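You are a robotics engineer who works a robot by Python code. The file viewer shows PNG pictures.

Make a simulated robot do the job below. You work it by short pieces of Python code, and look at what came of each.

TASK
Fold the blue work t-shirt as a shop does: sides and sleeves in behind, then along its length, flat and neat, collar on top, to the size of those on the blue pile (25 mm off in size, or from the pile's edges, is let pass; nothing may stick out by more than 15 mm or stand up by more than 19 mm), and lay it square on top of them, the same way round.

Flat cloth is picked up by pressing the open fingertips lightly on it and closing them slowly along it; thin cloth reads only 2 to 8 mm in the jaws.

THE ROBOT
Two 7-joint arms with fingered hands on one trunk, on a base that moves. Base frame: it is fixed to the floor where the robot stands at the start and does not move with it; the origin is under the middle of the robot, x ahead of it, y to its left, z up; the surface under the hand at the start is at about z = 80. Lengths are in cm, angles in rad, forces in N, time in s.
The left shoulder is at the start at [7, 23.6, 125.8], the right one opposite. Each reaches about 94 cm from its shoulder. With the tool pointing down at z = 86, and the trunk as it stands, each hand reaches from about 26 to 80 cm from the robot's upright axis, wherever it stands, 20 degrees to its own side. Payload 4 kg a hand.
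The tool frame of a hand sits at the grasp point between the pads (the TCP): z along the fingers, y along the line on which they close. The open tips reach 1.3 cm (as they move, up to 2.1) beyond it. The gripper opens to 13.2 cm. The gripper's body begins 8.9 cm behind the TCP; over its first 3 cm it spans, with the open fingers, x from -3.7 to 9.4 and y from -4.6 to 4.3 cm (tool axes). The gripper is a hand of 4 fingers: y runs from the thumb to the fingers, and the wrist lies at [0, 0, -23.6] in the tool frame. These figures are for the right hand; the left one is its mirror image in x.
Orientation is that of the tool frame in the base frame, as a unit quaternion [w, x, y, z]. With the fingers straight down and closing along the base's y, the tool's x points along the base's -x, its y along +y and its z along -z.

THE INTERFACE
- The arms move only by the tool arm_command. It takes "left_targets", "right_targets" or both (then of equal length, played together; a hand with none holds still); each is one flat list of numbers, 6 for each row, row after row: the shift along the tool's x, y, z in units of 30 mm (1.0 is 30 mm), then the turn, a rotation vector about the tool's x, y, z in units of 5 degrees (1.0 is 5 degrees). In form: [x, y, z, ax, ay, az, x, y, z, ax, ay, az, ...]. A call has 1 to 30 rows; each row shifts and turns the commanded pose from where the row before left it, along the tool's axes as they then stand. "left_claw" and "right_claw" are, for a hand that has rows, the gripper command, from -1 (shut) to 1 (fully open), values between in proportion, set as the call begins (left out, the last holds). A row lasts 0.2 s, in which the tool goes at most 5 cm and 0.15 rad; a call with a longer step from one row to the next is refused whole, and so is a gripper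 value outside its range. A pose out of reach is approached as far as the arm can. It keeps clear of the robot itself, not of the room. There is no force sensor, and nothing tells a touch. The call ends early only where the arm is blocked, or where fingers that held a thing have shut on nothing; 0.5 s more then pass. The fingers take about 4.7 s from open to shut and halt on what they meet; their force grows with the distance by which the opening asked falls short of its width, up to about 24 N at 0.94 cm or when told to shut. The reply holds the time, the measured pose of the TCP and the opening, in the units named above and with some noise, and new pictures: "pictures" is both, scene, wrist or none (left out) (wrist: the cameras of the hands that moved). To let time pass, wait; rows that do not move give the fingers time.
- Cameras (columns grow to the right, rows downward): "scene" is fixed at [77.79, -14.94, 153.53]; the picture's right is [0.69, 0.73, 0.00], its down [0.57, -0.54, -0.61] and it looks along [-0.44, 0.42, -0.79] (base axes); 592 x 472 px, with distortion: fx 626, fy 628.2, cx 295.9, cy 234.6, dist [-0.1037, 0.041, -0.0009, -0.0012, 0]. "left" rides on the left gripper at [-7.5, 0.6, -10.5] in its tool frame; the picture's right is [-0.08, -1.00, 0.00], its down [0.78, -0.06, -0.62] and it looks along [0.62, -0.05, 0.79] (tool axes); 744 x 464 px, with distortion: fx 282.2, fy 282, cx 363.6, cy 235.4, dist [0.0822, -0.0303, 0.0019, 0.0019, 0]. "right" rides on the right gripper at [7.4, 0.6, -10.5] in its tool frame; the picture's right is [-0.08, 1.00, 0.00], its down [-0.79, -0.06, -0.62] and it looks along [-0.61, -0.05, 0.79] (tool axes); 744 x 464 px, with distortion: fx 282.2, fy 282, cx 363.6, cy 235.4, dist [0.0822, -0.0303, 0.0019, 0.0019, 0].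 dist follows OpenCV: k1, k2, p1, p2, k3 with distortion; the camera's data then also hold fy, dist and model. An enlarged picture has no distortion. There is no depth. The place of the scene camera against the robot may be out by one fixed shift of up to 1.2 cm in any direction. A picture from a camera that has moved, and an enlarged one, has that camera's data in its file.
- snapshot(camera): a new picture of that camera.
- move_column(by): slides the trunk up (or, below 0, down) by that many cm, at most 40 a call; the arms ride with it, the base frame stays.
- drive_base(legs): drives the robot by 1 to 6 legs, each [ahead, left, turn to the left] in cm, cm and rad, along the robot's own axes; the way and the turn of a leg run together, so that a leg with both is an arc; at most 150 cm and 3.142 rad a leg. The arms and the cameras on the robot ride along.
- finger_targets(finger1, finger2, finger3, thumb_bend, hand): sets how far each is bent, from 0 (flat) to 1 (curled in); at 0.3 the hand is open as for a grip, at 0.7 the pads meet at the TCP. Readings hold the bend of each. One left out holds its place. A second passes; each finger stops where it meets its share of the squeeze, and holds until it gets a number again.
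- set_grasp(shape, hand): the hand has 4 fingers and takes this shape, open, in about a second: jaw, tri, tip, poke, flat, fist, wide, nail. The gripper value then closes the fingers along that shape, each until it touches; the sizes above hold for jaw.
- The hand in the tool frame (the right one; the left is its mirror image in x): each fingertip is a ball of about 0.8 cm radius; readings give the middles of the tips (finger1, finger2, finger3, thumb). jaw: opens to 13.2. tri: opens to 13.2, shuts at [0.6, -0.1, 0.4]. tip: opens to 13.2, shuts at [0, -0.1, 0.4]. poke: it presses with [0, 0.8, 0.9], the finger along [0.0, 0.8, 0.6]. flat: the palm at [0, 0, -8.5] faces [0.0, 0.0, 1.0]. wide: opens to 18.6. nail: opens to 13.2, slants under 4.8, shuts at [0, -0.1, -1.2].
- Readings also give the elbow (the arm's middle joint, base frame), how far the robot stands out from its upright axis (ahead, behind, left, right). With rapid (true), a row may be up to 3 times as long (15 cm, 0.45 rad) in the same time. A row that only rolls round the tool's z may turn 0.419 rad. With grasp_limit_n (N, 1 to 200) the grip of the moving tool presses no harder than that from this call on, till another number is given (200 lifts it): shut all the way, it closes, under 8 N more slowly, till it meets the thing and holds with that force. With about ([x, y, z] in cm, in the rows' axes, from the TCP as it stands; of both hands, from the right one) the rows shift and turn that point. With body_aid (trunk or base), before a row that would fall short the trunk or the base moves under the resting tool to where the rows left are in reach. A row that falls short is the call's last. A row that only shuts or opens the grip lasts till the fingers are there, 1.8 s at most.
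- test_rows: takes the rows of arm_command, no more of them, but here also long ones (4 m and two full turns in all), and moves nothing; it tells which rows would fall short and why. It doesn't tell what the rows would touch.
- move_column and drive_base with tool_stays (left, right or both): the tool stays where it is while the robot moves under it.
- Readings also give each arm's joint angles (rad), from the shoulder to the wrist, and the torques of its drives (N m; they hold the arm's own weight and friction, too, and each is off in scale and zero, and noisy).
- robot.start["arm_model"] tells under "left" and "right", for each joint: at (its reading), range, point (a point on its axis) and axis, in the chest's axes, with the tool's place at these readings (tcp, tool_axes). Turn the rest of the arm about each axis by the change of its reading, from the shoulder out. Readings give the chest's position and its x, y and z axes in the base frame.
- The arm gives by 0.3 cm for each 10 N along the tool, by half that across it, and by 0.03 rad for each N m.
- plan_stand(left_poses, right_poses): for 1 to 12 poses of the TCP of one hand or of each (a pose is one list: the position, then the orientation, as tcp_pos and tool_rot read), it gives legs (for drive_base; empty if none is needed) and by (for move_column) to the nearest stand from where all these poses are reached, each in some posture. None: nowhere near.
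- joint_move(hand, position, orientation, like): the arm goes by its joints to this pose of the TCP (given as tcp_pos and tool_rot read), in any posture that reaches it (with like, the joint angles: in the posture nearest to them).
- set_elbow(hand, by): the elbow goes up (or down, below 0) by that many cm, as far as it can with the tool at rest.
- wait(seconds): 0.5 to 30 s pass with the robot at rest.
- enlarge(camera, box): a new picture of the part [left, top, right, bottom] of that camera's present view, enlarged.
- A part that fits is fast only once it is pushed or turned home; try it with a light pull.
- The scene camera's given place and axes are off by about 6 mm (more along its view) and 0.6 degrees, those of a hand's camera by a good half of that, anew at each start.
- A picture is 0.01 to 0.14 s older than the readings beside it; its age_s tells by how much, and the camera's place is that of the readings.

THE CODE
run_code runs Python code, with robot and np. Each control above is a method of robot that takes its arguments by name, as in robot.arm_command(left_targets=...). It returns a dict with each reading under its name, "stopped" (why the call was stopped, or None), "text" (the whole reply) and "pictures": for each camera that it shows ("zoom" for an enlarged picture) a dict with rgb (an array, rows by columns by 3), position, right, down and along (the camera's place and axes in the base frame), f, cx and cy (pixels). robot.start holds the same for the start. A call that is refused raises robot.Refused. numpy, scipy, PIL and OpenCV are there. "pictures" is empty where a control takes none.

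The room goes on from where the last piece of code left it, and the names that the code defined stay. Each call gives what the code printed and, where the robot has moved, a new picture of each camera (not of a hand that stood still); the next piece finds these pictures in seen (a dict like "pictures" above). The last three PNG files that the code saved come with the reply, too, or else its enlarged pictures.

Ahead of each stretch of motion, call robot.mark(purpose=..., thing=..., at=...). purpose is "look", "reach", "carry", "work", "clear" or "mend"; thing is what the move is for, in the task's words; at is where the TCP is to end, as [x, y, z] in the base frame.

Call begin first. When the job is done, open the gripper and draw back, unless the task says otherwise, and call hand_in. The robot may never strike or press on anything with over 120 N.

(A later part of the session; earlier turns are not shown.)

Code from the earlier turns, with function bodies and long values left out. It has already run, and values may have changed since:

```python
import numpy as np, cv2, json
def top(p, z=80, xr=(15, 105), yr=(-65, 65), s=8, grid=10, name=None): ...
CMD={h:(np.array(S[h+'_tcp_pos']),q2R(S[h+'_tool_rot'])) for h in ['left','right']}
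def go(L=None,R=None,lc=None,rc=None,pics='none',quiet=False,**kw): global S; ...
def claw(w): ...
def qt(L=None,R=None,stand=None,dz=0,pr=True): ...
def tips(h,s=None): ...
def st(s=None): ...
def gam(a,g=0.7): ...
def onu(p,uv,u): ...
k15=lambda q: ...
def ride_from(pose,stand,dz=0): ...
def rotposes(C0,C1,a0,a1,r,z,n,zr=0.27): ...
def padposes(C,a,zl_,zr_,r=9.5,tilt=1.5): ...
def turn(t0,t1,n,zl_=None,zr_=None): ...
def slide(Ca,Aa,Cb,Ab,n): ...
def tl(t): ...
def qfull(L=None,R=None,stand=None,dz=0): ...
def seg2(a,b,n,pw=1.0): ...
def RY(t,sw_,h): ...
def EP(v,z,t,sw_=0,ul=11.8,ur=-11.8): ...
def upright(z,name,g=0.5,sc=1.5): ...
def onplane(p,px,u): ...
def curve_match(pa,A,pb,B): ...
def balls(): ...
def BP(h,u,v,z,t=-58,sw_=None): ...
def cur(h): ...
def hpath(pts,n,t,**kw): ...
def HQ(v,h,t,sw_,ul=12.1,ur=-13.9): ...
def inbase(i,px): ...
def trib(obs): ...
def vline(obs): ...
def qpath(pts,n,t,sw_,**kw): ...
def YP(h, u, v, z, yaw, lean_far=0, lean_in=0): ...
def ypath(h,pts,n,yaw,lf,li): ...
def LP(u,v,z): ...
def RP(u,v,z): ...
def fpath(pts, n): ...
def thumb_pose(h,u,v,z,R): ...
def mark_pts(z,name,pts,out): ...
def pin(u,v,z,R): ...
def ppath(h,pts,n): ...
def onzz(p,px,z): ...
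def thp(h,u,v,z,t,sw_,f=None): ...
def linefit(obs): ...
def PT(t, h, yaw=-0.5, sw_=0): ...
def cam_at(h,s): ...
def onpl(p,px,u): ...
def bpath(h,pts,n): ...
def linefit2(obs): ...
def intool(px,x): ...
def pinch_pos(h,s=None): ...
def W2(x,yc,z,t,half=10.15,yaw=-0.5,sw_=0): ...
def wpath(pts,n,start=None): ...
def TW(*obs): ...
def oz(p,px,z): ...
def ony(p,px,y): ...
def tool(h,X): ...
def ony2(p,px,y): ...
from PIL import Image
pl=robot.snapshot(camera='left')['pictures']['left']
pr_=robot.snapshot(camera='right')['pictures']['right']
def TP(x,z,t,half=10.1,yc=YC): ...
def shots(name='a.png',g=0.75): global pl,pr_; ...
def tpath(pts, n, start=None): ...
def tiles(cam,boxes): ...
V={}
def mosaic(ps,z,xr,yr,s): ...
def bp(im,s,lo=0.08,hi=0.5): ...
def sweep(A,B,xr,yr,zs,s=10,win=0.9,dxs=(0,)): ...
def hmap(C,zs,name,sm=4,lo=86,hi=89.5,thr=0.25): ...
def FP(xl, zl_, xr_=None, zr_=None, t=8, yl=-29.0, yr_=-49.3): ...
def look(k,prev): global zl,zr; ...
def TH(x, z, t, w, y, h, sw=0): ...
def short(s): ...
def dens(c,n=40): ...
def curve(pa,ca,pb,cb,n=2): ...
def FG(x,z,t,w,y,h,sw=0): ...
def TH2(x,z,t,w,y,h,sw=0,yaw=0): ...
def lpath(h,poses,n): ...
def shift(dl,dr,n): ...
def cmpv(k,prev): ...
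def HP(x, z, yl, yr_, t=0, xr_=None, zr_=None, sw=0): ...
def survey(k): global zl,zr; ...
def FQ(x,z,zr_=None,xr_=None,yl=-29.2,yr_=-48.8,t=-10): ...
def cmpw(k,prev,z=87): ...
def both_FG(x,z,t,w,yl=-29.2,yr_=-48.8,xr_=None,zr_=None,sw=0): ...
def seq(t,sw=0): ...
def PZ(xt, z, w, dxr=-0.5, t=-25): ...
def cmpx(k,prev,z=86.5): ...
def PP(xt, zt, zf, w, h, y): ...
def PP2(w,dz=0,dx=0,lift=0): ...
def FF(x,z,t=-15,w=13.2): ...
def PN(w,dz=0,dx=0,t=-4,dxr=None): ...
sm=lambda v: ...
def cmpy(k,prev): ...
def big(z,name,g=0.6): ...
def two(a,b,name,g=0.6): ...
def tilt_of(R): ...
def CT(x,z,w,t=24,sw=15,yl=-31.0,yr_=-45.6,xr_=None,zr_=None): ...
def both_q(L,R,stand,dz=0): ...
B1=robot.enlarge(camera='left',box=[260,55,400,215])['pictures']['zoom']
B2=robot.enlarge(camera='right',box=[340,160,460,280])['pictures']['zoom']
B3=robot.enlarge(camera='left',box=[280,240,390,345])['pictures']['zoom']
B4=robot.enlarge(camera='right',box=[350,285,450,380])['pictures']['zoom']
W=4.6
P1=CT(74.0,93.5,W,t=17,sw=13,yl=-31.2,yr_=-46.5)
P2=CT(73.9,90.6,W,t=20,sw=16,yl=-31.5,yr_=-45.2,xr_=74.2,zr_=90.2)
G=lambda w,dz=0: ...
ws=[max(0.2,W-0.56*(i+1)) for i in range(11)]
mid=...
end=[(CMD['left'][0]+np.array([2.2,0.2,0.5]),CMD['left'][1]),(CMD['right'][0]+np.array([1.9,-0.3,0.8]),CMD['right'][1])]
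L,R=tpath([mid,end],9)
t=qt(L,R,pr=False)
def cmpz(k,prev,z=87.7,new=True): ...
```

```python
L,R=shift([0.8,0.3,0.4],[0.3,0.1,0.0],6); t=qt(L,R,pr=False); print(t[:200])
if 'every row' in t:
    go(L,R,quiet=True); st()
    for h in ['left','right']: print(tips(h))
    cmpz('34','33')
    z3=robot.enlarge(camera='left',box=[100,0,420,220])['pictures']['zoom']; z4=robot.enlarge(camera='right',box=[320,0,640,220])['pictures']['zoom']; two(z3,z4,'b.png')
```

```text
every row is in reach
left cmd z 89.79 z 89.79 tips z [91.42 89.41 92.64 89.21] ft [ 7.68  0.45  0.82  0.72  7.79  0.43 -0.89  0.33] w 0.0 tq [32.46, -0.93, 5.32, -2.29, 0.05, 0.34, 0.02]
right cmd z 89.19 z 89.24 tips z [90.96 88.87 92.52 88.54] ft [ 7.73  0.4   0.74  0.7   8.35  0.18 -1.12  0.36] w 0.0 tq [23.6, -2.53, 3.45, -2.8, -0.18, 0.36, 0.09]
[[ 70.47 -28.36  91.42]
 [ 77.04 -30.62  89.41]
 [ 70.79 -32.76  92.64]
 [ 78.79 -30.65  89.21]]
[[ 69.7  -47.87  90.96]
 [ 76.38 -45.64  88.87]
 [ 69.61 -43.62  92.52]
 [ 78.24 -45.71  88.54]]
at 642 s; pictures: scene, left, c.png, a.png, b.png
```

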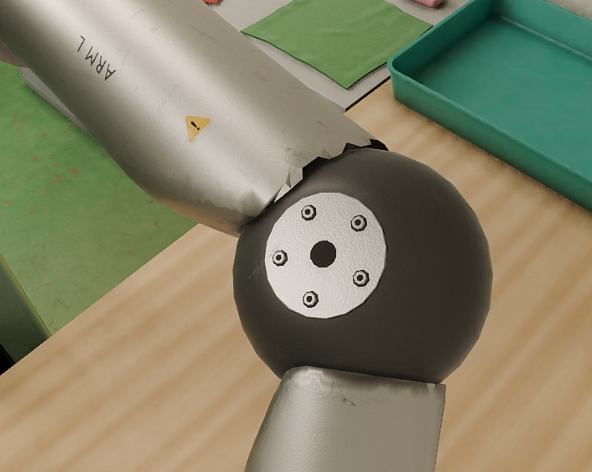

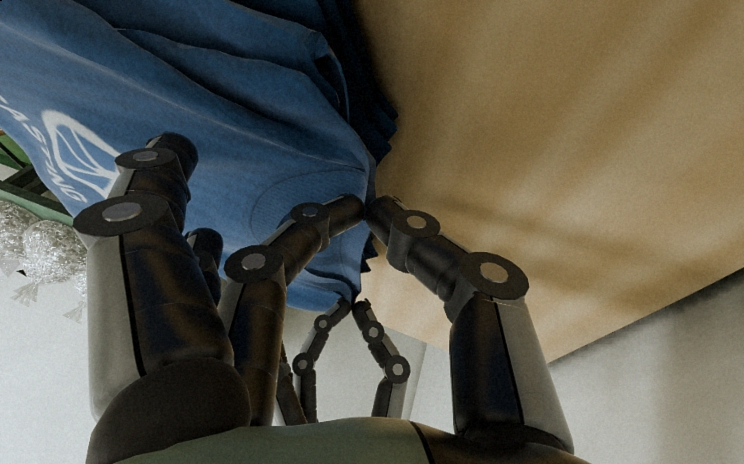

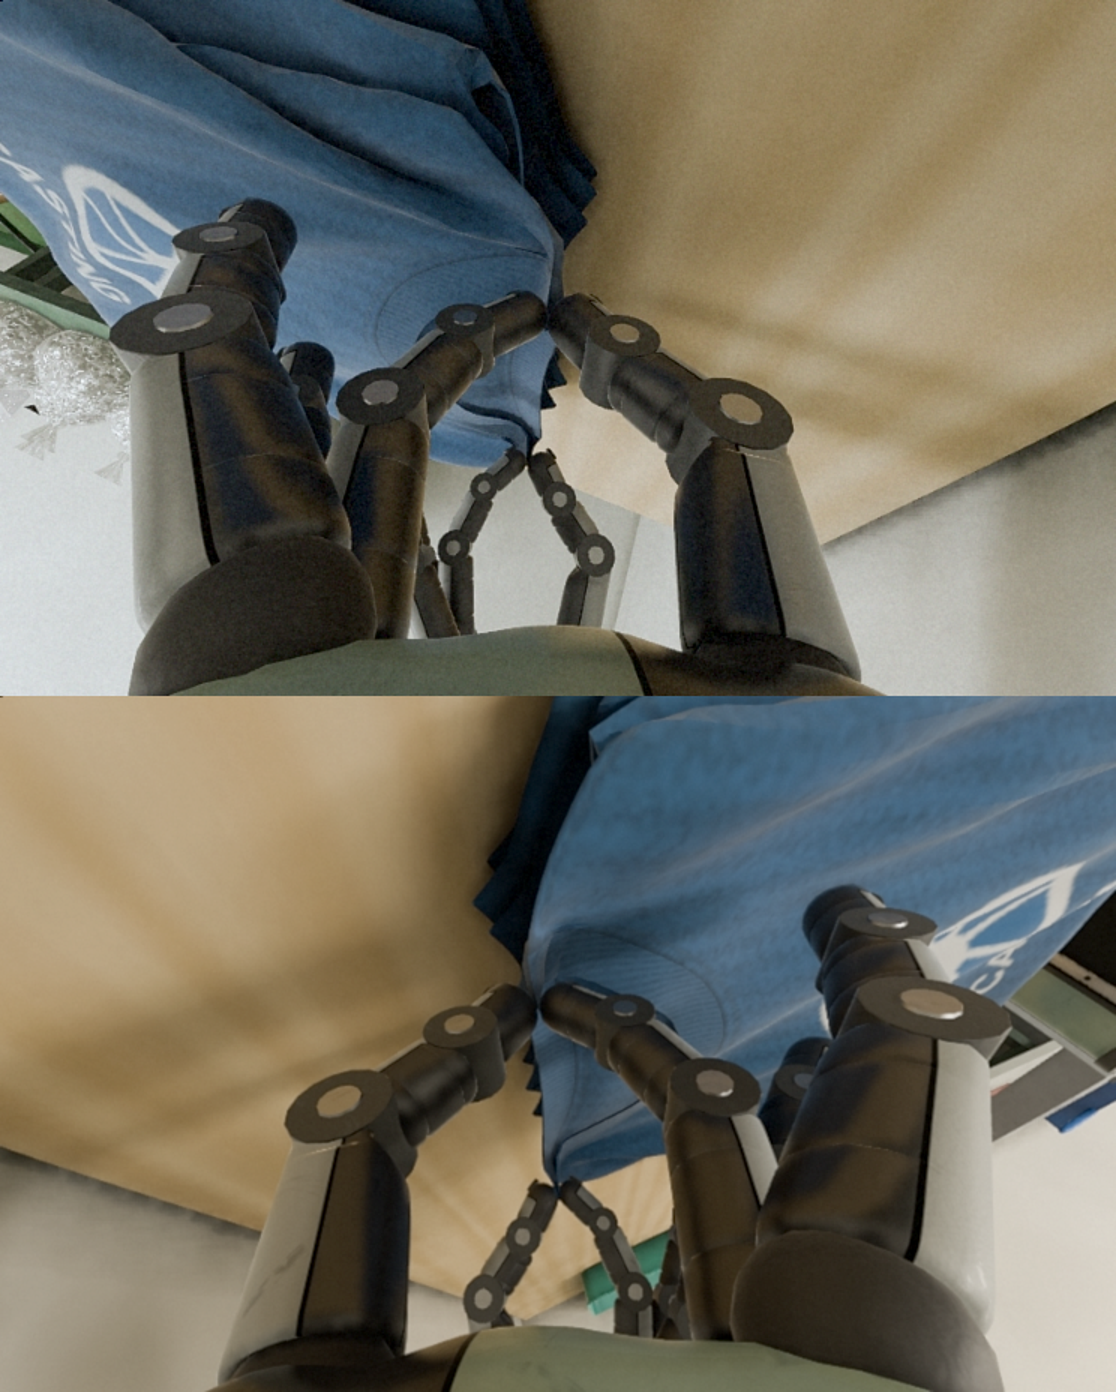

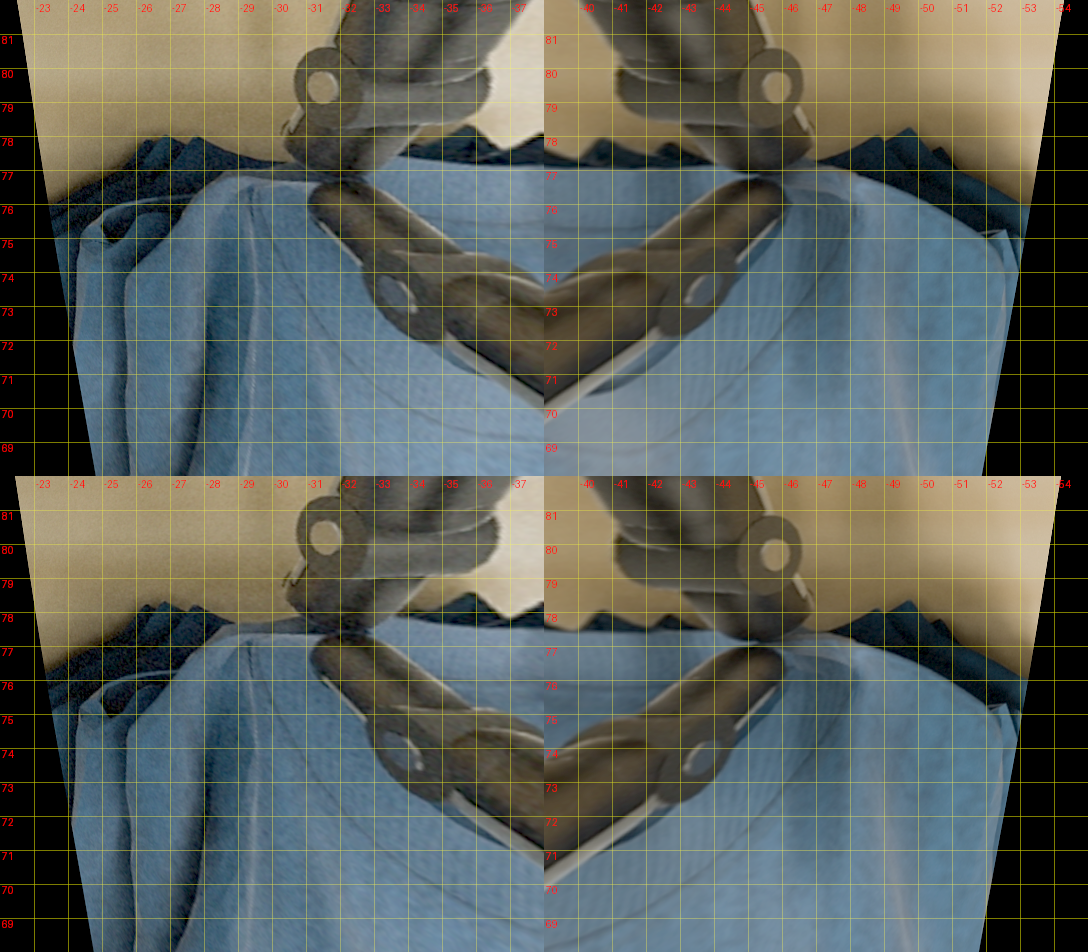

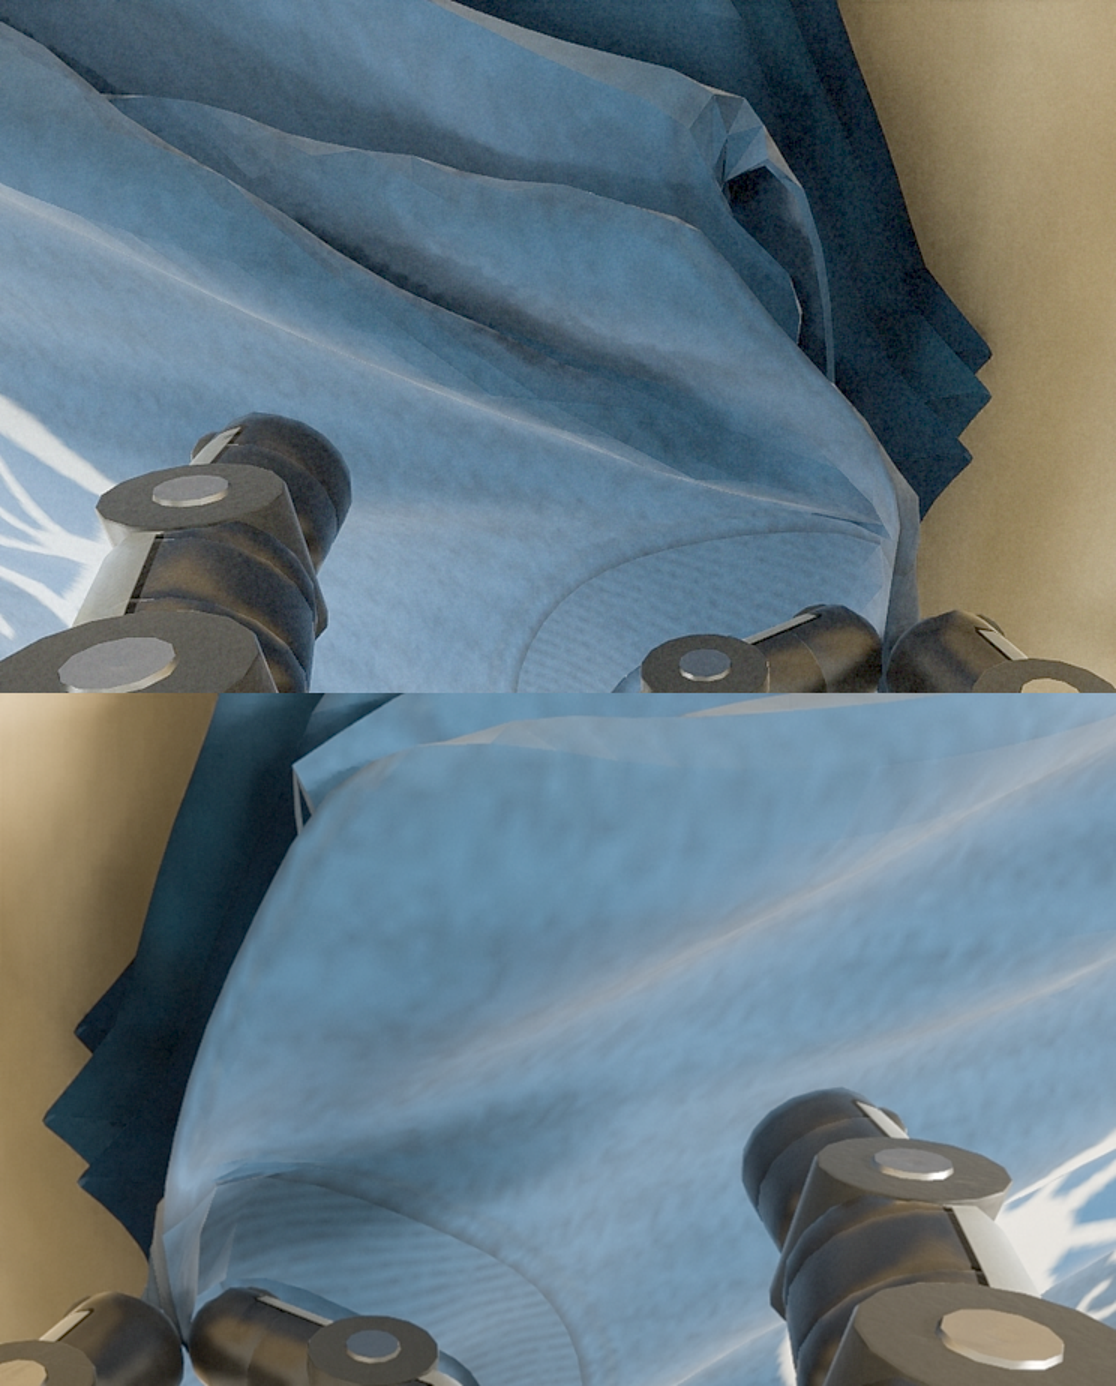

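```python
robot.mark(purpose='clear',thing='blue work t-shirt (let go of the collar tips)',at=[79,-38.3,89.5])
G=lambda w,dx=0,dz=0: CT(77.0+dx,88.7+dz,w,t=20,sw=16,yl=-30.6,yr_=-45.65,xr_=76.4+dx,zr_=88.25+dz)
L,R=tpath([G(0.2)],4); go(L,R,quiet=True)
ws=[min(4.0,0.2+0.56*(i+1)) for i in range(8)]
L=[G(w)[0] for w in ws]; R=[G(w)[1] for w in ws]
t=qt(L,R,pr=False); print(t[:200])
if 'every row' in t:
    go(L,R,lc=claw(4.0),rc=claw(4.0),quiet=True); st()
    for h in ['left','right']: print(tips(h))
    cmpz('35','34')
```

```text
right hand would fall short: row 6 (row 6: joint 3 at its end (1 is at the shoulder); short by 0.4 cm and 0.0 rad; another posture of the arm reaches the last pose
at 643 s; pictures: scene, right, left
```

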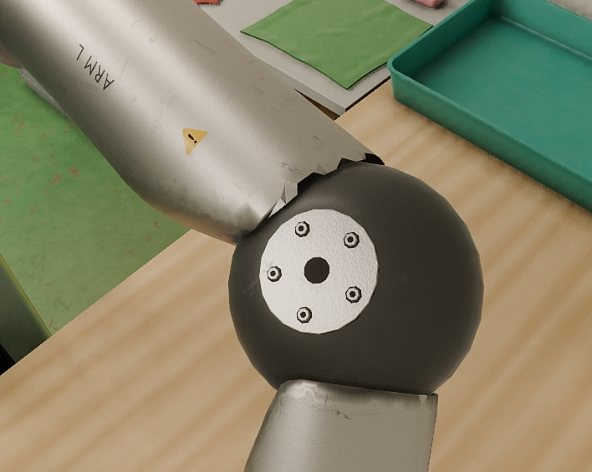

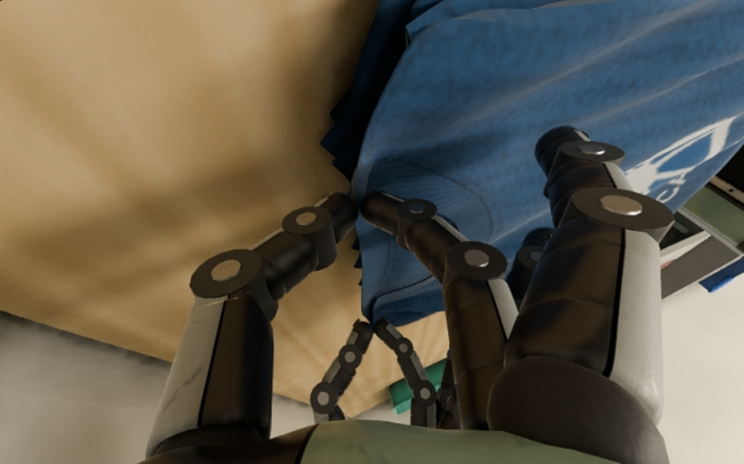

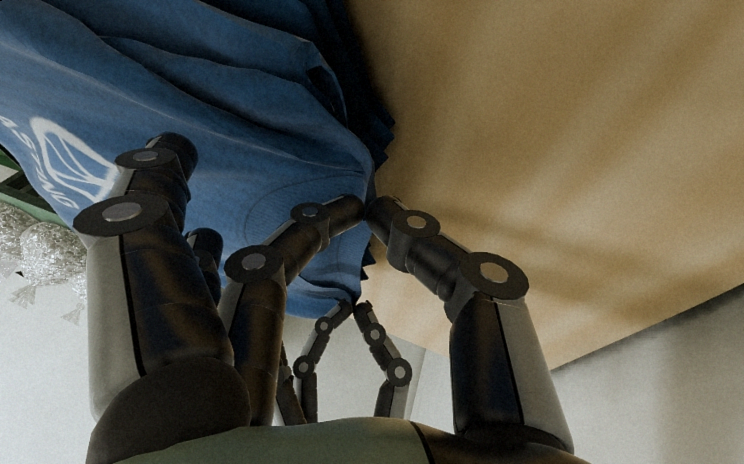

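```python
G=lambda w,t: CT(77.0,88.7,w,t=t,sw=16,yl=-30.6,yr_=-45.65,xr_=76.4,zr_=88.25)
ws=[min(4.0,0.2+0.56*(i+1)) for i in range(8)]; ts=np.linspace(19.3,14,8)
L=[G(w,t)[0] for w,t in zip(ws,ts)]; R=[G(w,t)[1] for w,t in zip(ws,ts)]
t=qt(L,R,pr=False); print(t[:200])
if 'every row' in t:
    go(L,R,lc=claw(4.0),rc=claw(4.0),quiet=True); st()
    for h in ['left','right']: print(tips(h))
    cmpz('35','34')
```

```text
every row is in reach
left cmd z 88.49 z 88.51 tips z [91.34 88.74 92.82 87.43] ft [10.16 -1.01  2.88  0.52 10.22 -1.24 -2.96  0.38] w 4.07 tq [32.36, -1.28, 5.52, -1.72, 0.28, 0.37, 0.05]
right cmd z 88.04 z 88.00 tips z [90.99 88.26 92.23 86.89] ft [10.26 -1.2   2.85  0.48 10.23 -1.2  -3.01  0.39] w 4.03 tq [24.16, -2.56, 4.33, -2.02, -0.17, 0.41, 0.04]
[[ 69.99 -27.91  91.34]
 [ 76.82 -30.59  88.74]
 [ 70.28 -32.35  92.82]
 [ 82.52 -30.62  87.43]]
[[ 69.34 -48.4   90.99]
 [ 76.3  -45.61  88.26]
 [ 69.68 -43.9   92.23]
 [ 82.   -45.72  86.89]]
at 647 s; pictures: scene, right, left, c.png, a.png
```

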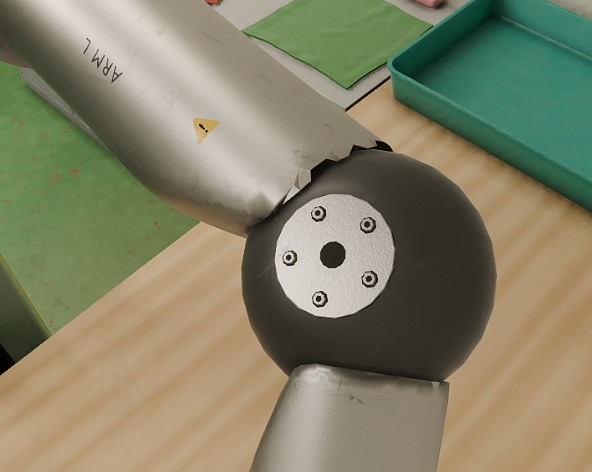

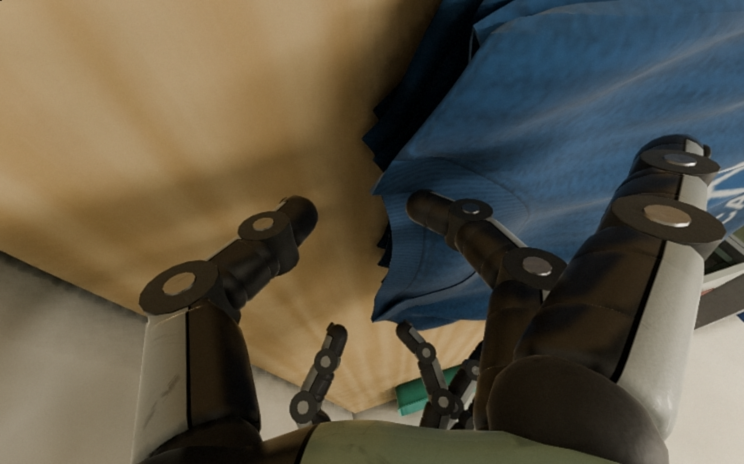

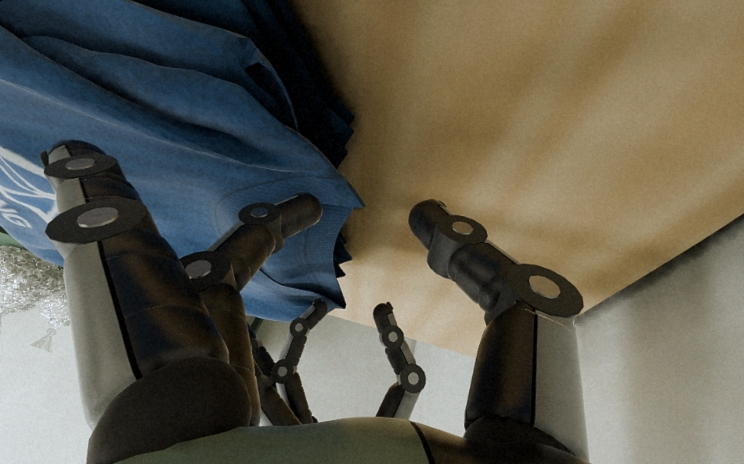

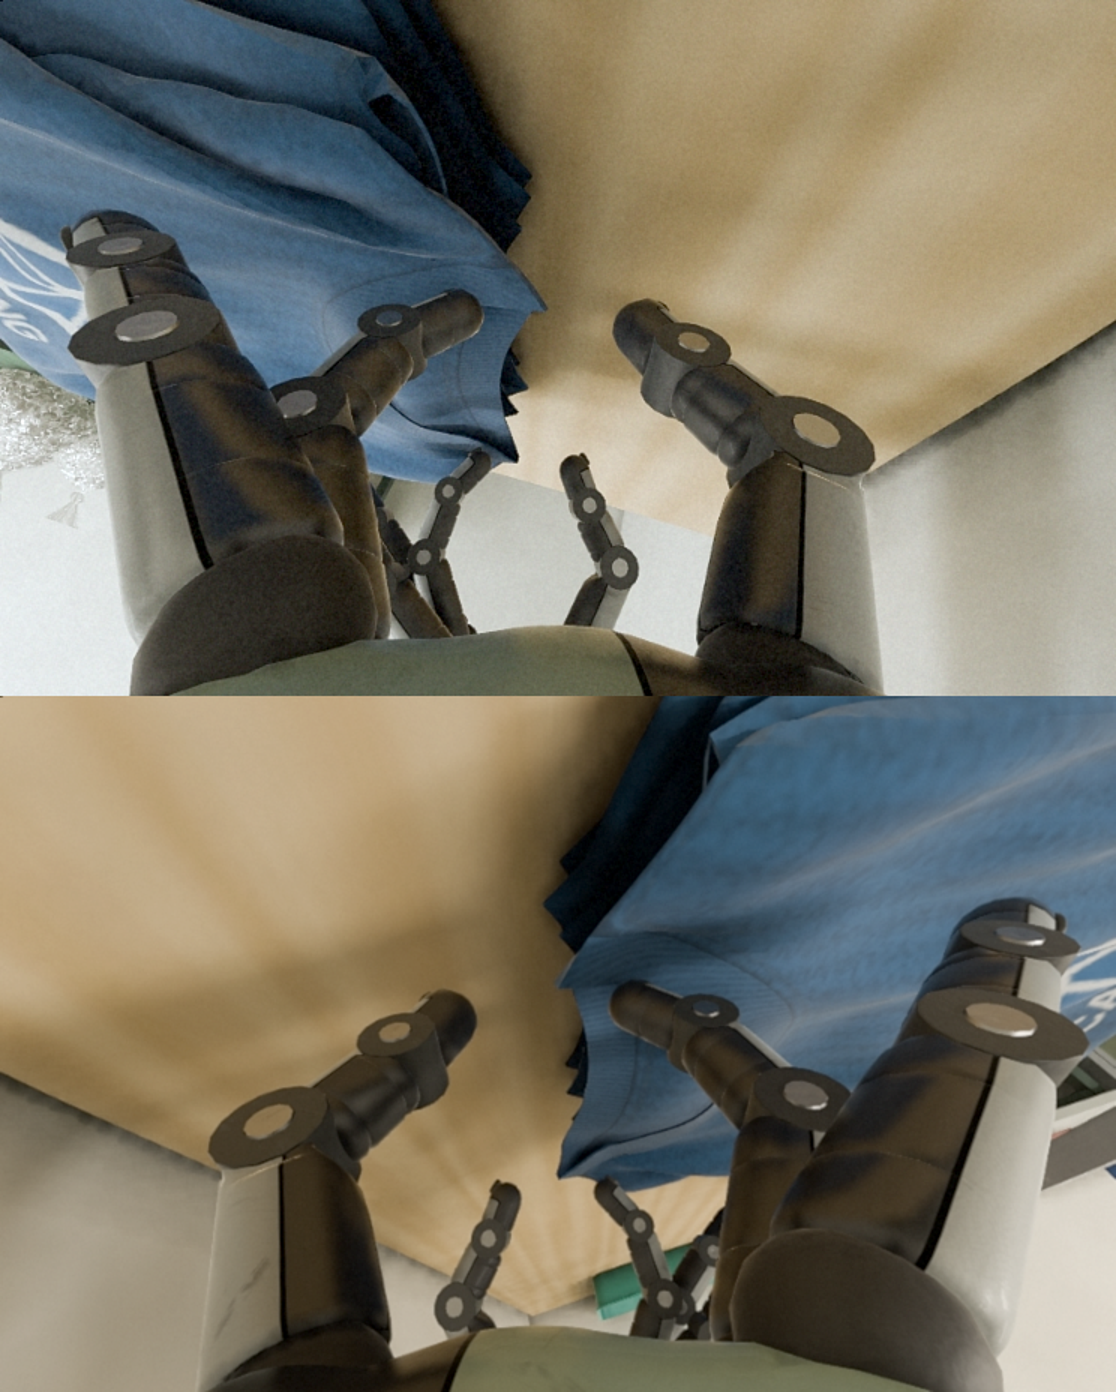

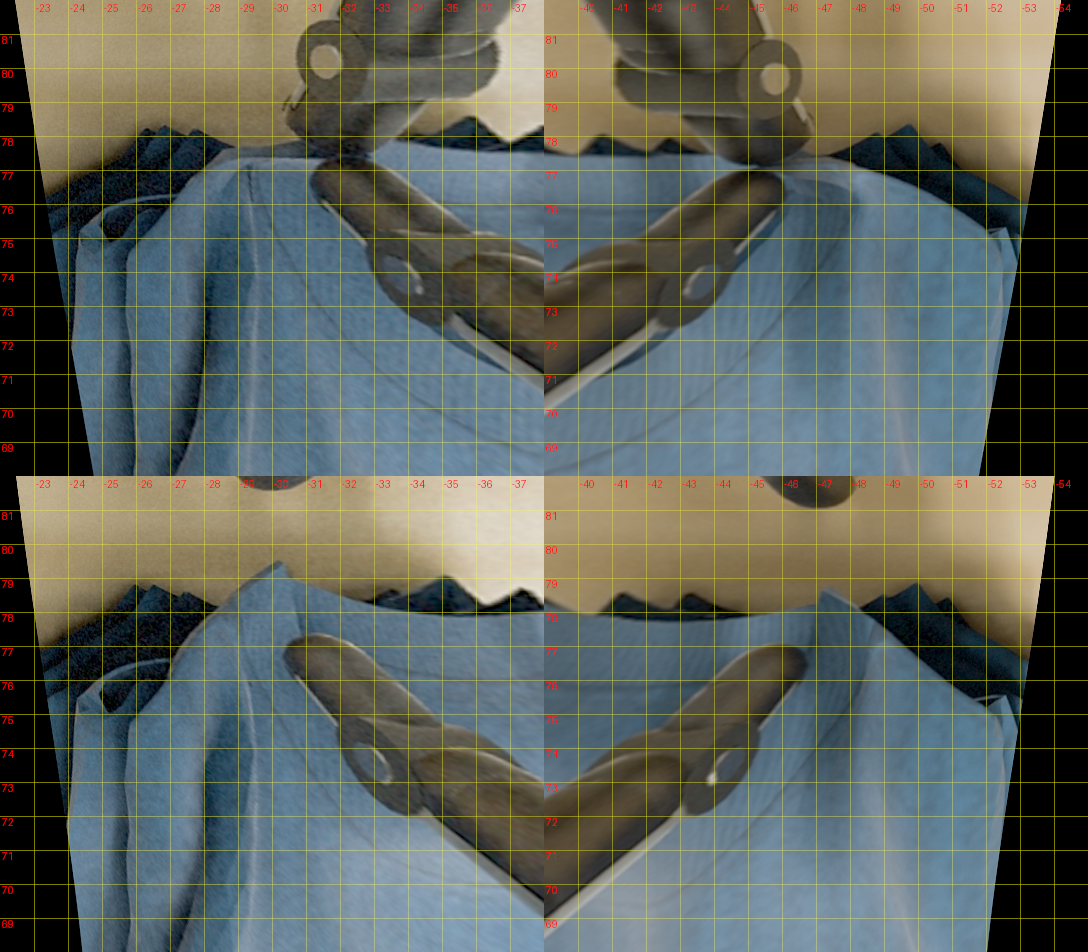

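```python
robot.mark(purpose='mend',thing='top shirt of the blue pile (slide it back square, with the folded shirt on it)',at=[73.5,-39,88.3])
n=22; L=[];R=[]
def sm(u): u=np.clip(u,0,1); return u*u*(3-2*u)
for i in range(1,n+1):
    w=min(13.2,4.05+0.56*i)
    t_=14+9*sm(i/18); sw=16*(1-sm((i-2)/16))
    for h,x0,z0,y0,y1,lst in [('left',82.5,87.4,-30.6,-27.0,L),('right',82.0,86.9,-45.7,-50.8,R)]:
        z=np.interp(i,[0,2,4,7,12,17,20,22],[z0,z0+1.0,z0+1.9,89.0,88.0,86.3,85.3,85.05])
        lst.append(TH(x0+(80.6-x0)*sm(i/20),z,t_,w,y0+(y1-y0)*sm((i-1)/15),h,sw))
    if i%2==0: print(i,w,[np.round(l[-1][0]+l[-1][1]@np.array([0,w/2+0.8,0.5]),1).tolist() for l in (L,R)])
t=qt(L,R,pr=False); print(t[:300])
if 'every row' in t:
    go(L,R,lc=1,rc=1,quiet=True); st()
    for h in ['left','right']: print(tips(h))
    cmpz('36','35',z=84.5)
```

```text
2 5.17 [[75.7, -30.6, 90.0], [75.2, -45.7, 89.5]]
4 6.29 [[74.5, -30.3, 91.3], [74.1, -46.2, 90.8]]
6 7.41 [[73.3, -29.7, 91.6], [72.9, -47.0, 91.4]]
8 8.530000000000001 [[72.0, -29.0, 91.8], [71.7, -48.0, 91.8]]
10 9.65 [[70.7, -28.3, 92.0], [70.5, -49.0, 92.0]]
12 10.77 [[69.5, -27.6, 92.3], [69.3, -49.9, 92.3]]
14 11.89 [[68.3, -27.2, 92.3], [68.2, -50.5, 92.3]]
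16 13.010000000000002 [[67.1, -27.0, 92.2], [67.1, -50.8, 92.2]]
18 13.2 [[66.8, -27.0, 91.7], [66.8, -50.8, 91.7]]
20 13.2 [[66.8, -27.0, 91.0], [66.8, -50.8, 91.0]]
22 13.2 [[66.8, -27.0, 90.8], [66.8, -50.8, 90.8]]
every row is in reach
left cmd z 88.35 z 88.43 tips z [93.38 90.86 93.56 85.13] ft [10.1  -1.11  7.35  0.47 10.22 -1.24 -7.59  0.37] w 13.19 tq [30.98, -0.96, 4.34, -2.3, -0.29, 0.43, -0.01]
right cmd z 88.35 z 88.41 tips z [93.5  90.87 93.49 85.21] ft [10.26 -1.2   7.43  0.46 10.23 -1.2  -7.51  0.31] w 13.12 tq [23.72, -1.81, 3.82, -2.27, -0.61, 0.14, 0.04]
[[ 64.87 -24.77  93.38]
 [ 66.78 -26.97  90.86]
 [ 64.79 -29.39  93.56]
 [ 80.58 -27.1   85.13]]
[[ 64.77 -53.17  93.5 ]
 [ 66.72 -50.83  90.87]
 [ 64.78 -48.49  93.49]
 [ 80.55 -50.78  85.21]]
at 652 s; pictures: scene, right, left, c.png, a.png
```

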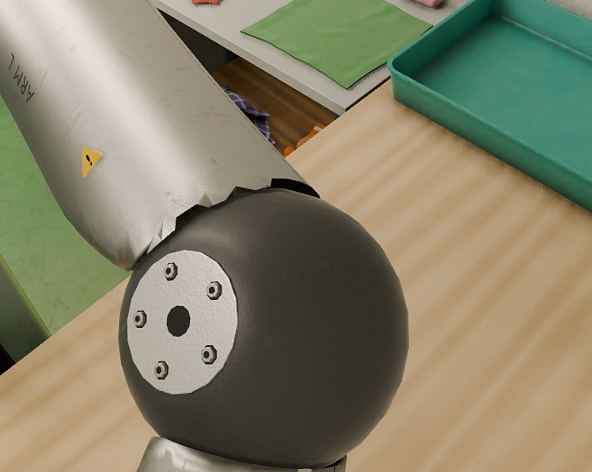

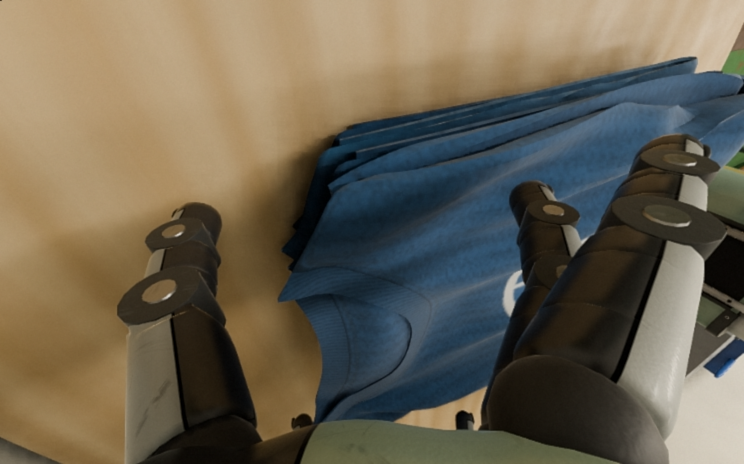

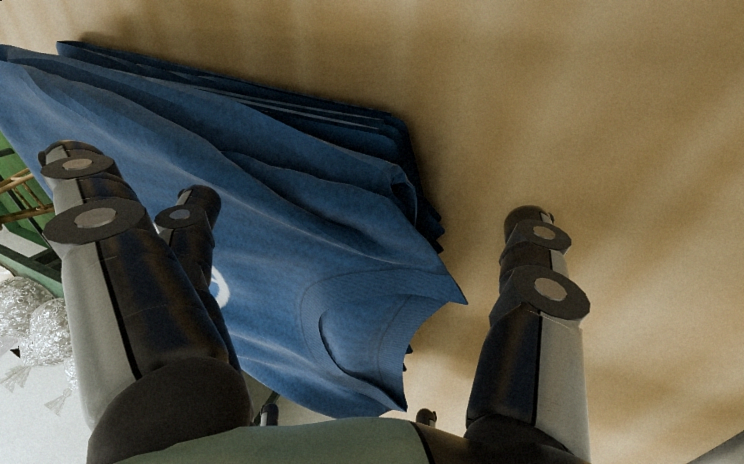

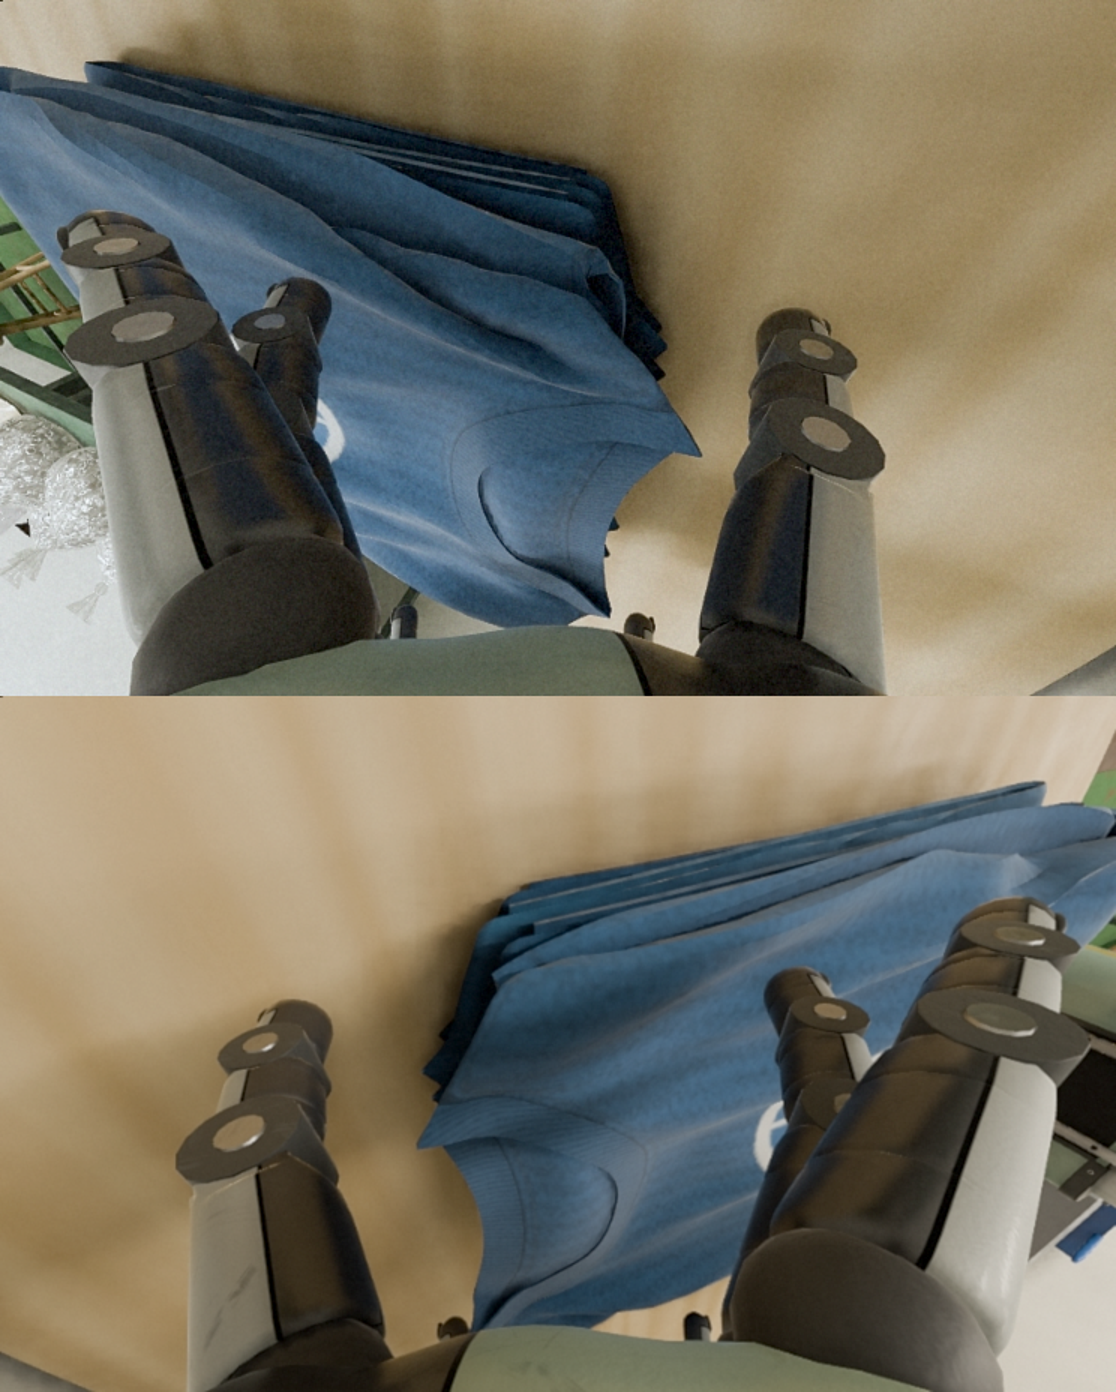

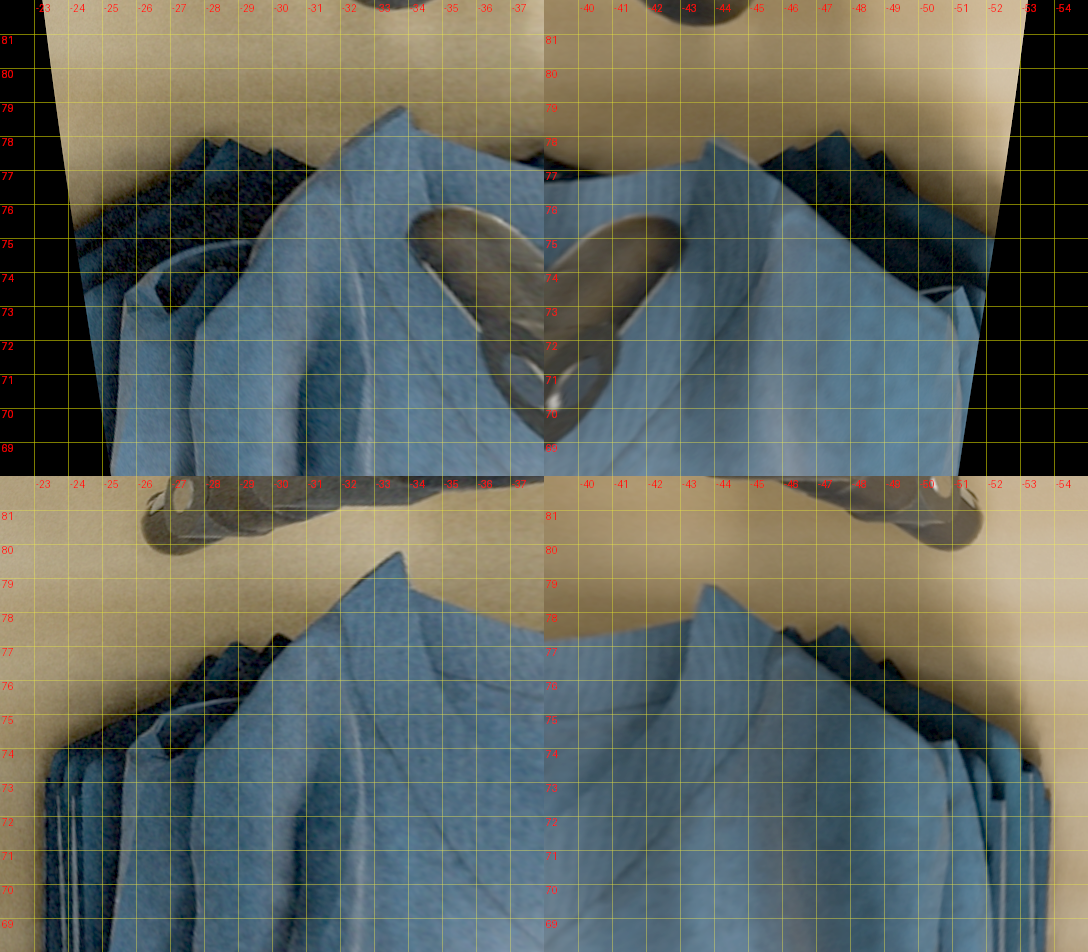

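```python
def cmpw(k,prev,z=84.0):
    shots('c.png'); V[k]=dict(left=[pl],right=[pr_])
    rows=[np.hstack([top(V[kk]['left'][0],z,(70,82),(-38,-22),36,1),top(V[kk]['right'][0],z,(70,82),(-55,-39),36,1)]) for kk in [prev,k]]
    Image.fromarray(gam(np.vstack(rows),0.45)).save('a.png')
L,R=shift([-3.1,0,-0.1],[-3.0,0,-0.15],9)
go(L,R,quiet=True); st()
for h in ['left','right']: print(tips(h)[[1,3]])
cmpw('37','36')
```

```text
left cmd z 88.25 z 88.28 tips z [93.26 90.73 93.43 84.96] ft [10.1  -1.11  7.35  0.47 10.22 -1.24 -7.59  0.37] w 13.19 tq [30.45, -1.1, 5.14, -1.15, -0.33, 0.41, 0.08]
right cmd z 88.20 z 88.22 tips z [93.29 90.67 93.29 85.03] ft [10.26 -1.2   7.43  0.46 10.23 -1.2  -7.51  0.31] w 13.12 tq [22.62, -2.1, 5.21, -1.38, -0.72, 0.27, 0.0]
[[ 63.63 -26.95  90.73]
 [ 77.42 -27.04  84.96]]
[[ 63.76 -50.83  90.67]
 [ 77.6  -50.78  85.03]]
at 655 s; pictures: scene, right, left, c.png, a.png
```

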